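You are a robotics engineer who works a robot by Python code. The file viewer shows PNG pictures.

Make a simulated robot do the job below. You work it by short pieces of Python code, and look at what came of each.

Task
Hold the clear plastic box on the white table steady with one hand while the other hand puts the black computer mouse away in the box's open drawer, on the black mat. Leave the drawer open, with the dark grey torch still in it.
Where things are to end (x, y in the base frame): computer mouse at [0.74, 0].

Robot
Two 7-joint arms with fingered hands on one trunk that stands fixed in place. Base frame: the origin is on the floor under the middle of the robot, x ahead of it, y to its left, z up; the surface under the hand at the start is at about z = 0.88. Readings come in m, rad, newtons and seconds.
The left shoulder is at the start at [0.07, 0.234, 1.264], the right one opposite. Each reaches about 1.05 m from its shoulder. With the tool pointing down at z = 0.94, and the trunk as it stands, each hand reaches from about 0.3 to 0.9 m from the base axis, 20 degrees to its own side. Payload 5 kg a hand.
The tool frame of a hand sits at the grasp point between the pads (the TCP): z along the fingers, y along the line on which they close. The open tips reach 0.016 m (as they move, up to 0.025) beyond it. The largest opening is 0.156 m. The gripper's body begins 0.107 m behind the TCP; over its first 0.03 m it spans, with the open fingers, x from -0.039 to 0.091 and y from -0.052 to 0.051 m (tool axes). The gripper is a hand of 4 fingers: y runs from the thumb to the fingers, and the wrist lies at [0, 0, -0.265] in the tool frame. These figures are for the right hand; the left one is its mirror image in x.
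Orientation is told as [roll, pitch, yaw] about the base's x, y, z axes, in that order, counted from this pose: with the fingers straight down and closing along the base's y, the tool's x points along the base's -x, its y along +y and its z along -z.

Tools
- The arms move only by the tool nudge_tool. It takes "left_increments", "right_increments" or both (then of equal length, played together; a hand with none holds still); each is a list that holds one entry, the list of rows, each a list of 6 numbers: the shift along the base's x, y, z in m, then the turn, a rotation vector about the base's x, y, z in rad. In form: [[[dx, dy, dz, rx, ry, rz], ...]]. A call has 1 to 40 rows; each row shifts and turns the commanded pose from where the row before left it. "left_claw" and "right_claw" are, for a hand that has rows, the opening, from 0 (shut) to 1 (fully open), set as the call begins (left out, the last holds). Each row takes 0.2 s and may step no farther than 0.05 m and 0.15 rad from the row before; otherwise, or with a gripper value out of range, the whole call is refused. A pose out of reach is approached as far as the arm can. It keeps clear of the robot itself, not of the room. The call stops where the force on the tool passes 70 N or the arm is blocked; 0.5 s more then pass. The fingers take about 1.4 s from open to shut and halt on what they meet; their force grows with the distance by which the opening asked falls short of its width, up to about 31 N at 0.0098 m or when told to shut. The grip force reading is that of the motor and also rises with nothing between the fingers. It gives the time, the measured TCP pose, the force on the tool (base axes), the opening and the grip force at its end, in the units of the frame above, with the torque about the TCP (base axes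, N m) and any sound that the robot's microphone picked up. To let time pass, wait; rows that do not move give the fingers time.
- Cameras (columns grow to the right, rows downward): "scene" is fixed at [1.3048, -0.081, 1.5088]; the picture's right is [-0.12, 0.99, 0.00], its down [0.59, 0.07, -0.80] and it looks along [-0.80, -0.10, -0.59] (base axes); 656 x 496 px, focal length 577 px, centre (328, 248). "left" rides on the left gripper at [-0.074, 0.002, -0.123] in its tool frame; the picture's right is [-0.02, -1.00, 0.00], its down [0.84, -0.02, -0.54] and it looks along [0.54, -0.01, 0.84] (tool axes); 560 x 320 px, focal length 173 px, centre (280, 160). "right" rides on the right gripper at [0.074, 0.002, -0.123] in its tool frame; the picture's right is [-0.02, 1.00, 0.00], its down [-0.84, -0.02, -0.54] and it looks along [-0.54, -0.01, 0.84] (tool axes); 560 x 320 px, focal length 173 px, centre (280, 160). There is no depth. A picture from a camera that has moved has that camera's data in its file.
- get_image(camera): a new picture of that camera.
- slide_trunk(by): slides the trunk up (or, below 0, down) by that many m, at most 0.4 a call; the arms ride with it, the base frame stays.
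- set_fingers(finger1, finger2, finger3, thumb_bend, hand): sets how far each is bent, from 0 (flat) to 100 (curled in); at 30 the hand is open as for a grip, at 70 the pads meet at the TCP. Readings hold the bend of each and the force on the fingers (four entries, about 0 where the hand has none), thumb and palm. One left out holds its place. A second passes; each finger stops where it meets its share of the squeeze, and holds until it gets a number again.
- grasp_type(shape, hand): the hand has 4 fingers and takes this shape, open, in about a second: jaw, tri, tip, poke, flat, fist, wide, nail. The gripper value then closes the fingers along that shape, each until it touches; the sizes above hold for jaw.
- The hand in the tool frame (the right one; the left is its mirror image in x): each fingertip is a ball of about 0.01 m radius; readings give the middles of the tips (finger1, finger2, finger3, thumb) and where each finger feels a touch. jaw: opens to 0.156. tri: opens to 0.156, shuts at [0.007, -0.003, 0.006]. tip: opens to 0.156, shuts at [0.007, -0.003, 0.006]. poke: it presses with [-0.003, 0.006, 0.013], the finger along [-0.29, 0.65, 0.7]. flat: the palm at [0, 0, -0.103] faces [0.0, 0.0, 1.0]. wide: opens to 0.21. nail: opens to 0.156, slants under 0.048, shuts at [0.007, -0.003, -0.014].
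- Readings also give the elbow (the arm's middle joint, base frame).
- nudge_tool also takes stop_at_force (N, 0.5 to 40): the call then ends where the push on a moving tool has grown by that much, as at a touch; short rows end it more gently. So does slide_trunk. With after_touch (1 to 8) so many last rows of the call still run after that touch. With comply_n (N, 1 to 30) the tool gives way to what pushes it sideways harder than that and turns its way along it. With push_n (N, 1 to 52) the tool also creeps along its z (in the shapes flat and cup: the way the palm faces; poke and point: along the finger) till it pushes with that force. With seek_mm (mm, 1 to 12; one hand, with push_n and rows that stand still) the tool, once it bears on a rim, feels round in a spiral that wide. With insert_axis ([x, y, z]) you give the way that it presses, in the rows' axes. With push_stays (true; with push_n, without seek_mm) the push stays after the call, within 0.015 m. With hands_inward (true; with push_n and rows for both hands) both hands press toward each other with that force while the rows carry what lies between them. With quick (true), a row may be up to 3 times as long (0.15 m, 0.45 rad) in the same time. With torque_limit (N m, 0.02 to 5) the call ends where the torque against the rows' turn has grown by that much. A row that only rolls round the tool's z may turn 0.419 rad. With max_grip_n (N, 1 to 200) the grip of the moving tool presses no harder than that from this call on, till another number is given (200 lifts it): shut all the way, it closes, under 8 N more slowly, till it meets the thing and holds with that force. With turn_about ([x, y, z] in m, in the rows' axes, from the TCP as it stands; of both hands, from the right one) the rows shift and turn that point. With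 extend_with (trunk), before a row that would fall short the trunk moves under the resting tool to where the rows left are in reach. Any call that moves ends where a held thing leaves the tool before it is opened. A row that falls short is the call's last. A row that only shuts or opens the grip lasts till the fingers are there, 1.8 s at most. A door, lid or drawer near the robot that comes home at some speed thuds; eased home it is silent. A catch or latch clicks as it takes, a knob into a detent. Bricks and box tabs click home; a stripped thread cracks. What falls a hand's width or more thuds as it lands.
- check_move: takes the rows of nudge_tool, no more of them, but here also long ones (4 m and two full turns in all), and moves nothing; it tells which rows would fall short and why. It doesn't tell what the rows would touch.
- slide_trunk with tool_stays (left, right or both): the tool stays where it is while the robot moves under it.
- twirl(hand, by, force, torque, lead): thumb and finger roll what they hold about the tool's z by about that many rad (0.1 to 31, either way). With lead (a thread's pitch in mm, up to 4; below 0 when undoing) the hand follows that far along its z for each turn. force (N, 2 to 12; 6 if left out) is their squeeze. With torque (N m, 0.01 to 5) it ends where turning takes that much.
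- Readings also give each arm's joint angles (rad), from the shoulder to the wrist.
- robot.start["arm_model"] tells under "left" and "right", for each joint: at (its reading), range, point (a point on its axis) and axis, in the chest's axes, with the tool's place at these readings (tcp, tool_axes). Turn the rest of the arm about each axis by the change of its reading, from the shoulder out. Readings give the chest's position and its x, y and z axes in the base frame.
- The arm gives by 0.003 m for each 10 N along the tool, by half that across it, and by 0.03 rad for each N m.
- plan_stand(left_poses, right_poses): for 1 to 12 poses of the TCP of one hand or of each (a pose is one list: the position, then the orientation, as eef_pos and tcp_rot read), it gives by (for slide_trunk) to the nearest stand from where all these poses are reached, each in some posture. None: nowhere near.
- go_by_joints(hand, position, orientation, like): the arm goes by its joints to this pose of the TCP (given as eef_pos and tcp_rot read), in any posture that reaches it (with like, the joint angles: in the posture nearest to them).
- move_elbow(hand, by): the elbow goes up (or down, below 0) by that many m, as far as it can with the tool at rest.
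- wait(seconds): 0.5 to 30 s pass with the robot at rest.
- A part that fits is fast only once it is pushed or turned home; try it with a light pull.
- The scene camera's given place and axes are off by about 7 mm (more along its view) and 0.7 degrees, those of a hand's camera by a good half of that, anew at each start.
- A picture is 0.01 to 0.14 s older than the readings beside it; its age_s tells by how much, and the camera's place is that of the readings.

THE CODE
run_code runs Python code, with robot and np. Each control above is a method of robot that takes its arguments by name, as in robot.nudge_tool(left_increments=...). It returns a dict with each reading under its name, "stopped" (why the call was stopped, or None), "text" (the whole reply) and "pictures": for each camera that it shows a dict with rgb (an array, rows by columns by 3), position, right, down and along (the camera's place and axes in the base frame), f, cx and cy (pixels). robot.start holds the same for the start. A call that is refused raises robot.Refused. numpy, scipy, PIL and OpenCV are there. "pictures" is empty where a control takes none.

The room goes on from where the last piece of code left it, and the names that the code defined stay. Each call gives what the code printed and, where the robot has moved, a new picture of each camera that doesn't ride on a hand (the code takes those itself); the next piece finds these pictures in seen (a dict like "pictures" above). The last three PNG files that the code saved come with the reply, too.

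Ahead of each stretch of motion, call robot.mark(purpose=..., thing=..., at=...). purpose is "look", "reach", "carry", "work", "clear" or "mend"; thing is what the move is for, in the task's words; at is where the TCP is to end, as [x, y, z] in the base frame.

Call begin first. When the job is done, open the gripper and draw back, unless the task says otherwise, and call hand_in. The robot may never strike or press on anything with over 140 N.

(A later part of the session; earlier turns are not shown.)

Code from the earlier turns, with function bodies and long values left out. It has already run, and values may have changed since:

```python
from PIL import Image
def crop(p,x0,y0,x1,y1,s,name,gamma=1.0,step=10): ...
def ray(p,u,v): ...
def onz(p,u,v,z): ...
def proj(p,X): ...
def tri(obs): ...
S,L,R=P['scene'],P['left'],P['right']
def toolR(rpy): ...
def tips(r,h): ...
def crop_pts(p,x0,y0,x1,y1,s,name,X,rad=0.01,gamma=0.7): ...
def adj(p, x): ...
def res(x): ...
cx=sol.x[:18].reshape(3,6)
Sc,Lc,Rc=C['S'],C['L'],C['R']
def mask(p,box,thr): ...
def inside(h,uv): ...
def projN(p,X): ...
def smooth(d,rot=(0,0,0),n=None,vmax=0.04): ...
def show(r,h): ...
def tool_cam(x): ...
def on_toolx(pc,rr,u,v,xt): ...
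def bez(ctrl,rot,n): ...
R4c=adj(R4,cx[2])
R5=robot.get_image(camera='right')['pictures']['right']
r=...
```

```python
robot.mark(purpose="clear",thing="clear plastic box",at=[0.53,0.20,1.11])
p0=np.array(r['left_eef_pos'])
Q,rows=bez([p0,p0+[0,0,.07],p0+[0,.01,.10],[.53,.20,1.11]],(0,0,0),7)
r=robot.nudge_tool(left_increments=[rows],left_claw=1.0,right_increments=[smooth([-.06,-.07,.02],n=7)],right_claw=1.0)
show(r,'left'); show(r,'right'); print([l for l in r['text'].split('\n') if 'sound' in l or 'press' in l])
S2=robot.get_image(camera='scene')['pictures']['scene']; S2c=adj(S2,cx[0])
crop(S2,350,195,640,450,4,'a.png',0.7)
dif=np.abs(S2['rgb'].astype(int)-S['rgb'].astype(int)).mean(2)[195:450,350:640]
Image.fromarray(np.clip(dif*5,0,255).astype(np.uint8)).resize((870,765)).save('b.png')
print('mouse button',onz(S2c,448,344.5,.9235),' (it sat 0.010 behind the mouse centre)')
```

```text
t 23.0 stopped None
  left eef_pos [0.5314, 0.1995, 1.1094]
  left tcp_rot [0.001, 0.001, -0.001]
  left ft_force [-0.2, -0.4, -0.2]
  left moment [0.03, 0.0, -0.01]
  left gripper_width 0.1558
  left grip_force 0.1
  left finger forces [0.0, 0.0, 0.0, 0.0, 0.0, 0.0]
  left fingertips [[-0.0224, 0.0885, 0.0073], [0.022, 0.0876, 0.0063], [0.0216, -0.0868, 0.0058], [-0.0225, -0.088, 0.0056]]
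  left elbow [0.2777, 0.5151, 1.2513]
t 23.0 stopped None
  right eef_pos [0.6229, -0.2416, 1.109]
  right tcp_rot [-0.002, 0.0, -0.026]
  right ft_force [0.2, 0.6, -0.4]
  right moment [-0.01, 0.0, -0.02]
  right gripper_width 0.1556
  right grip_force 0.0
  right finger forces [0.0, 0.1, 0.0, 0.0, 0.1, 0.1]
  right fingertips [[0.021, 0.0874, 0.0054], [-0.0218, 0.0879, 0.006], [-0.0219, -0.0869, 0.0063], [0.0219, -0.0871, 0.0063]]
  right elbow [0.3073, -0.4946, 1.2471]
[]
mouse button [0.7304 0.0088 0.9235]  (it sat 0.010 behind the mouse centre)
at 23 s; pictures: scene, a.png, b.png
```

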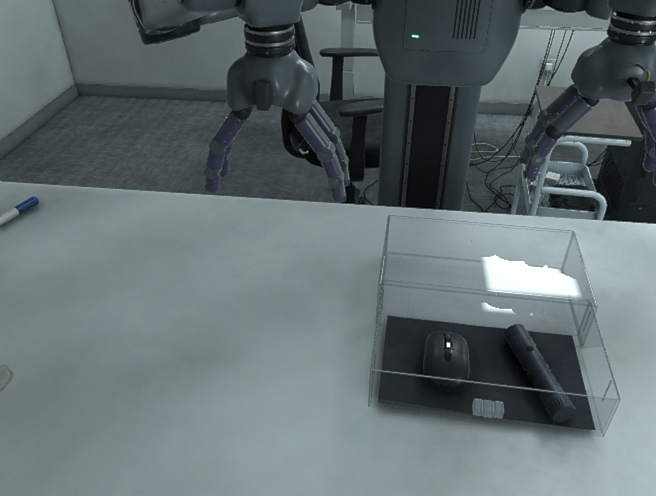

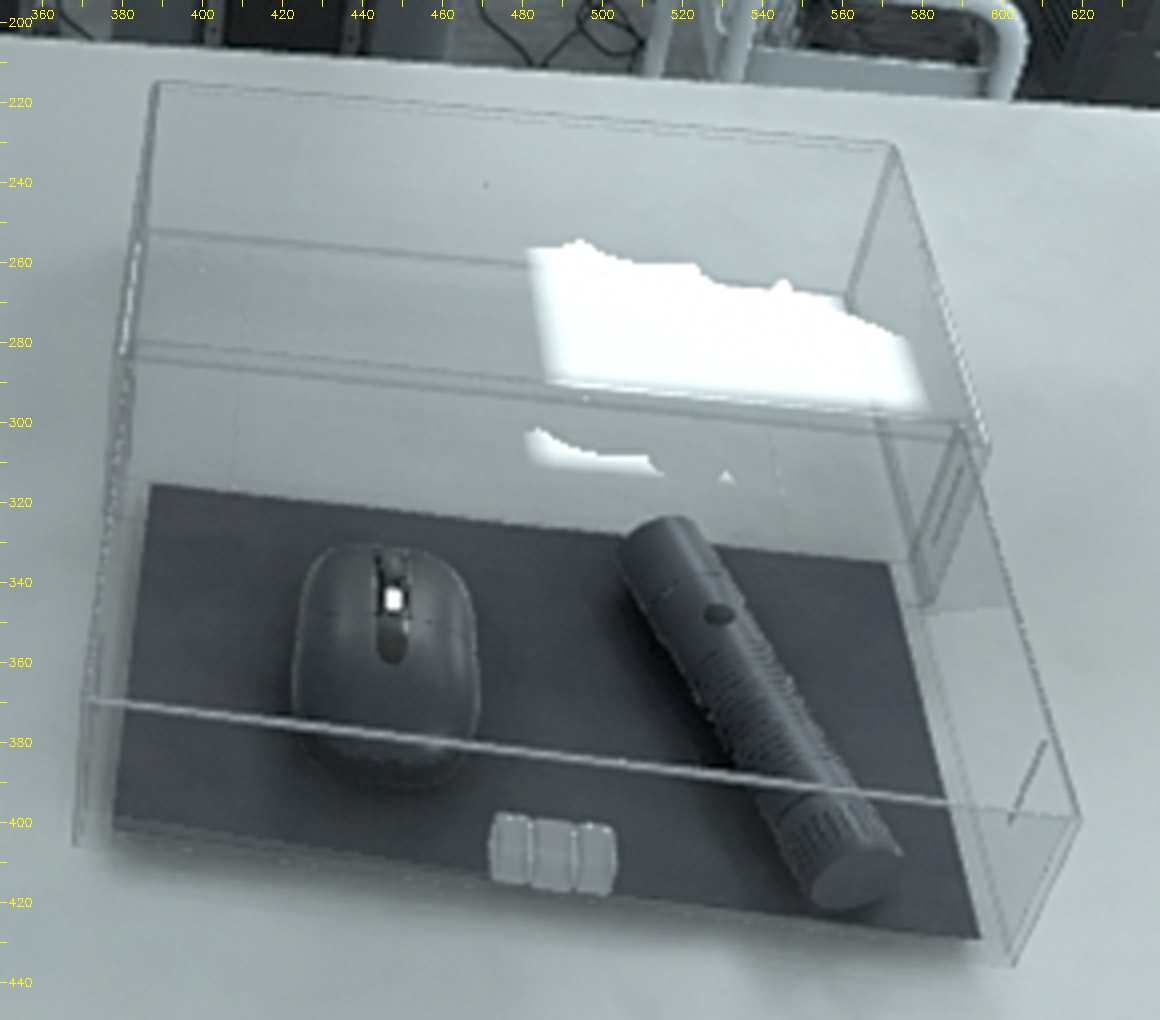

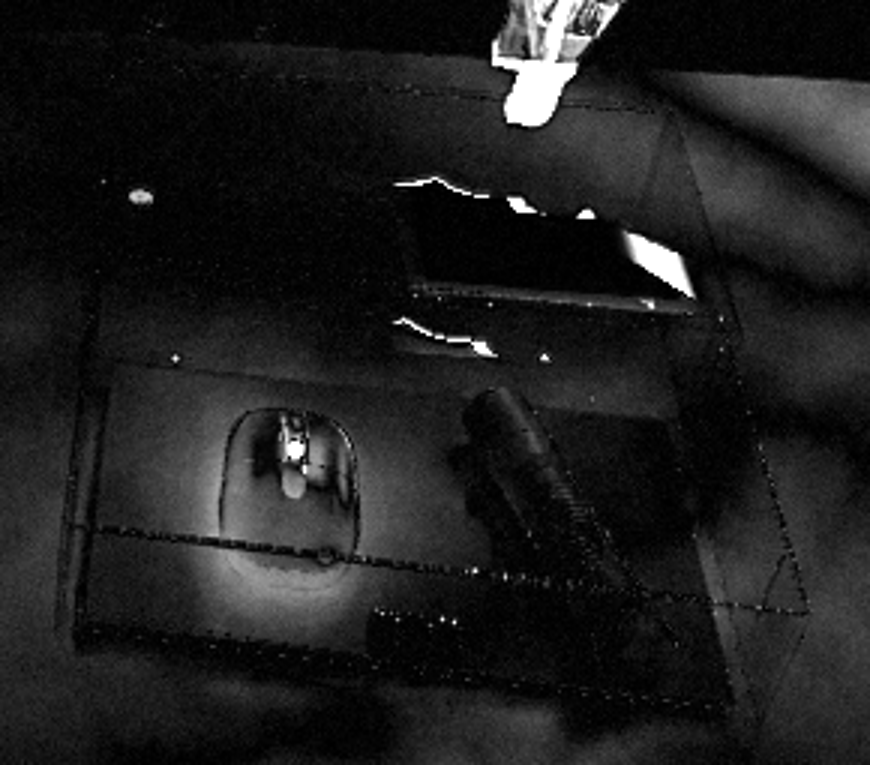

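Request:
hand_in()

```text
Handed in.
```

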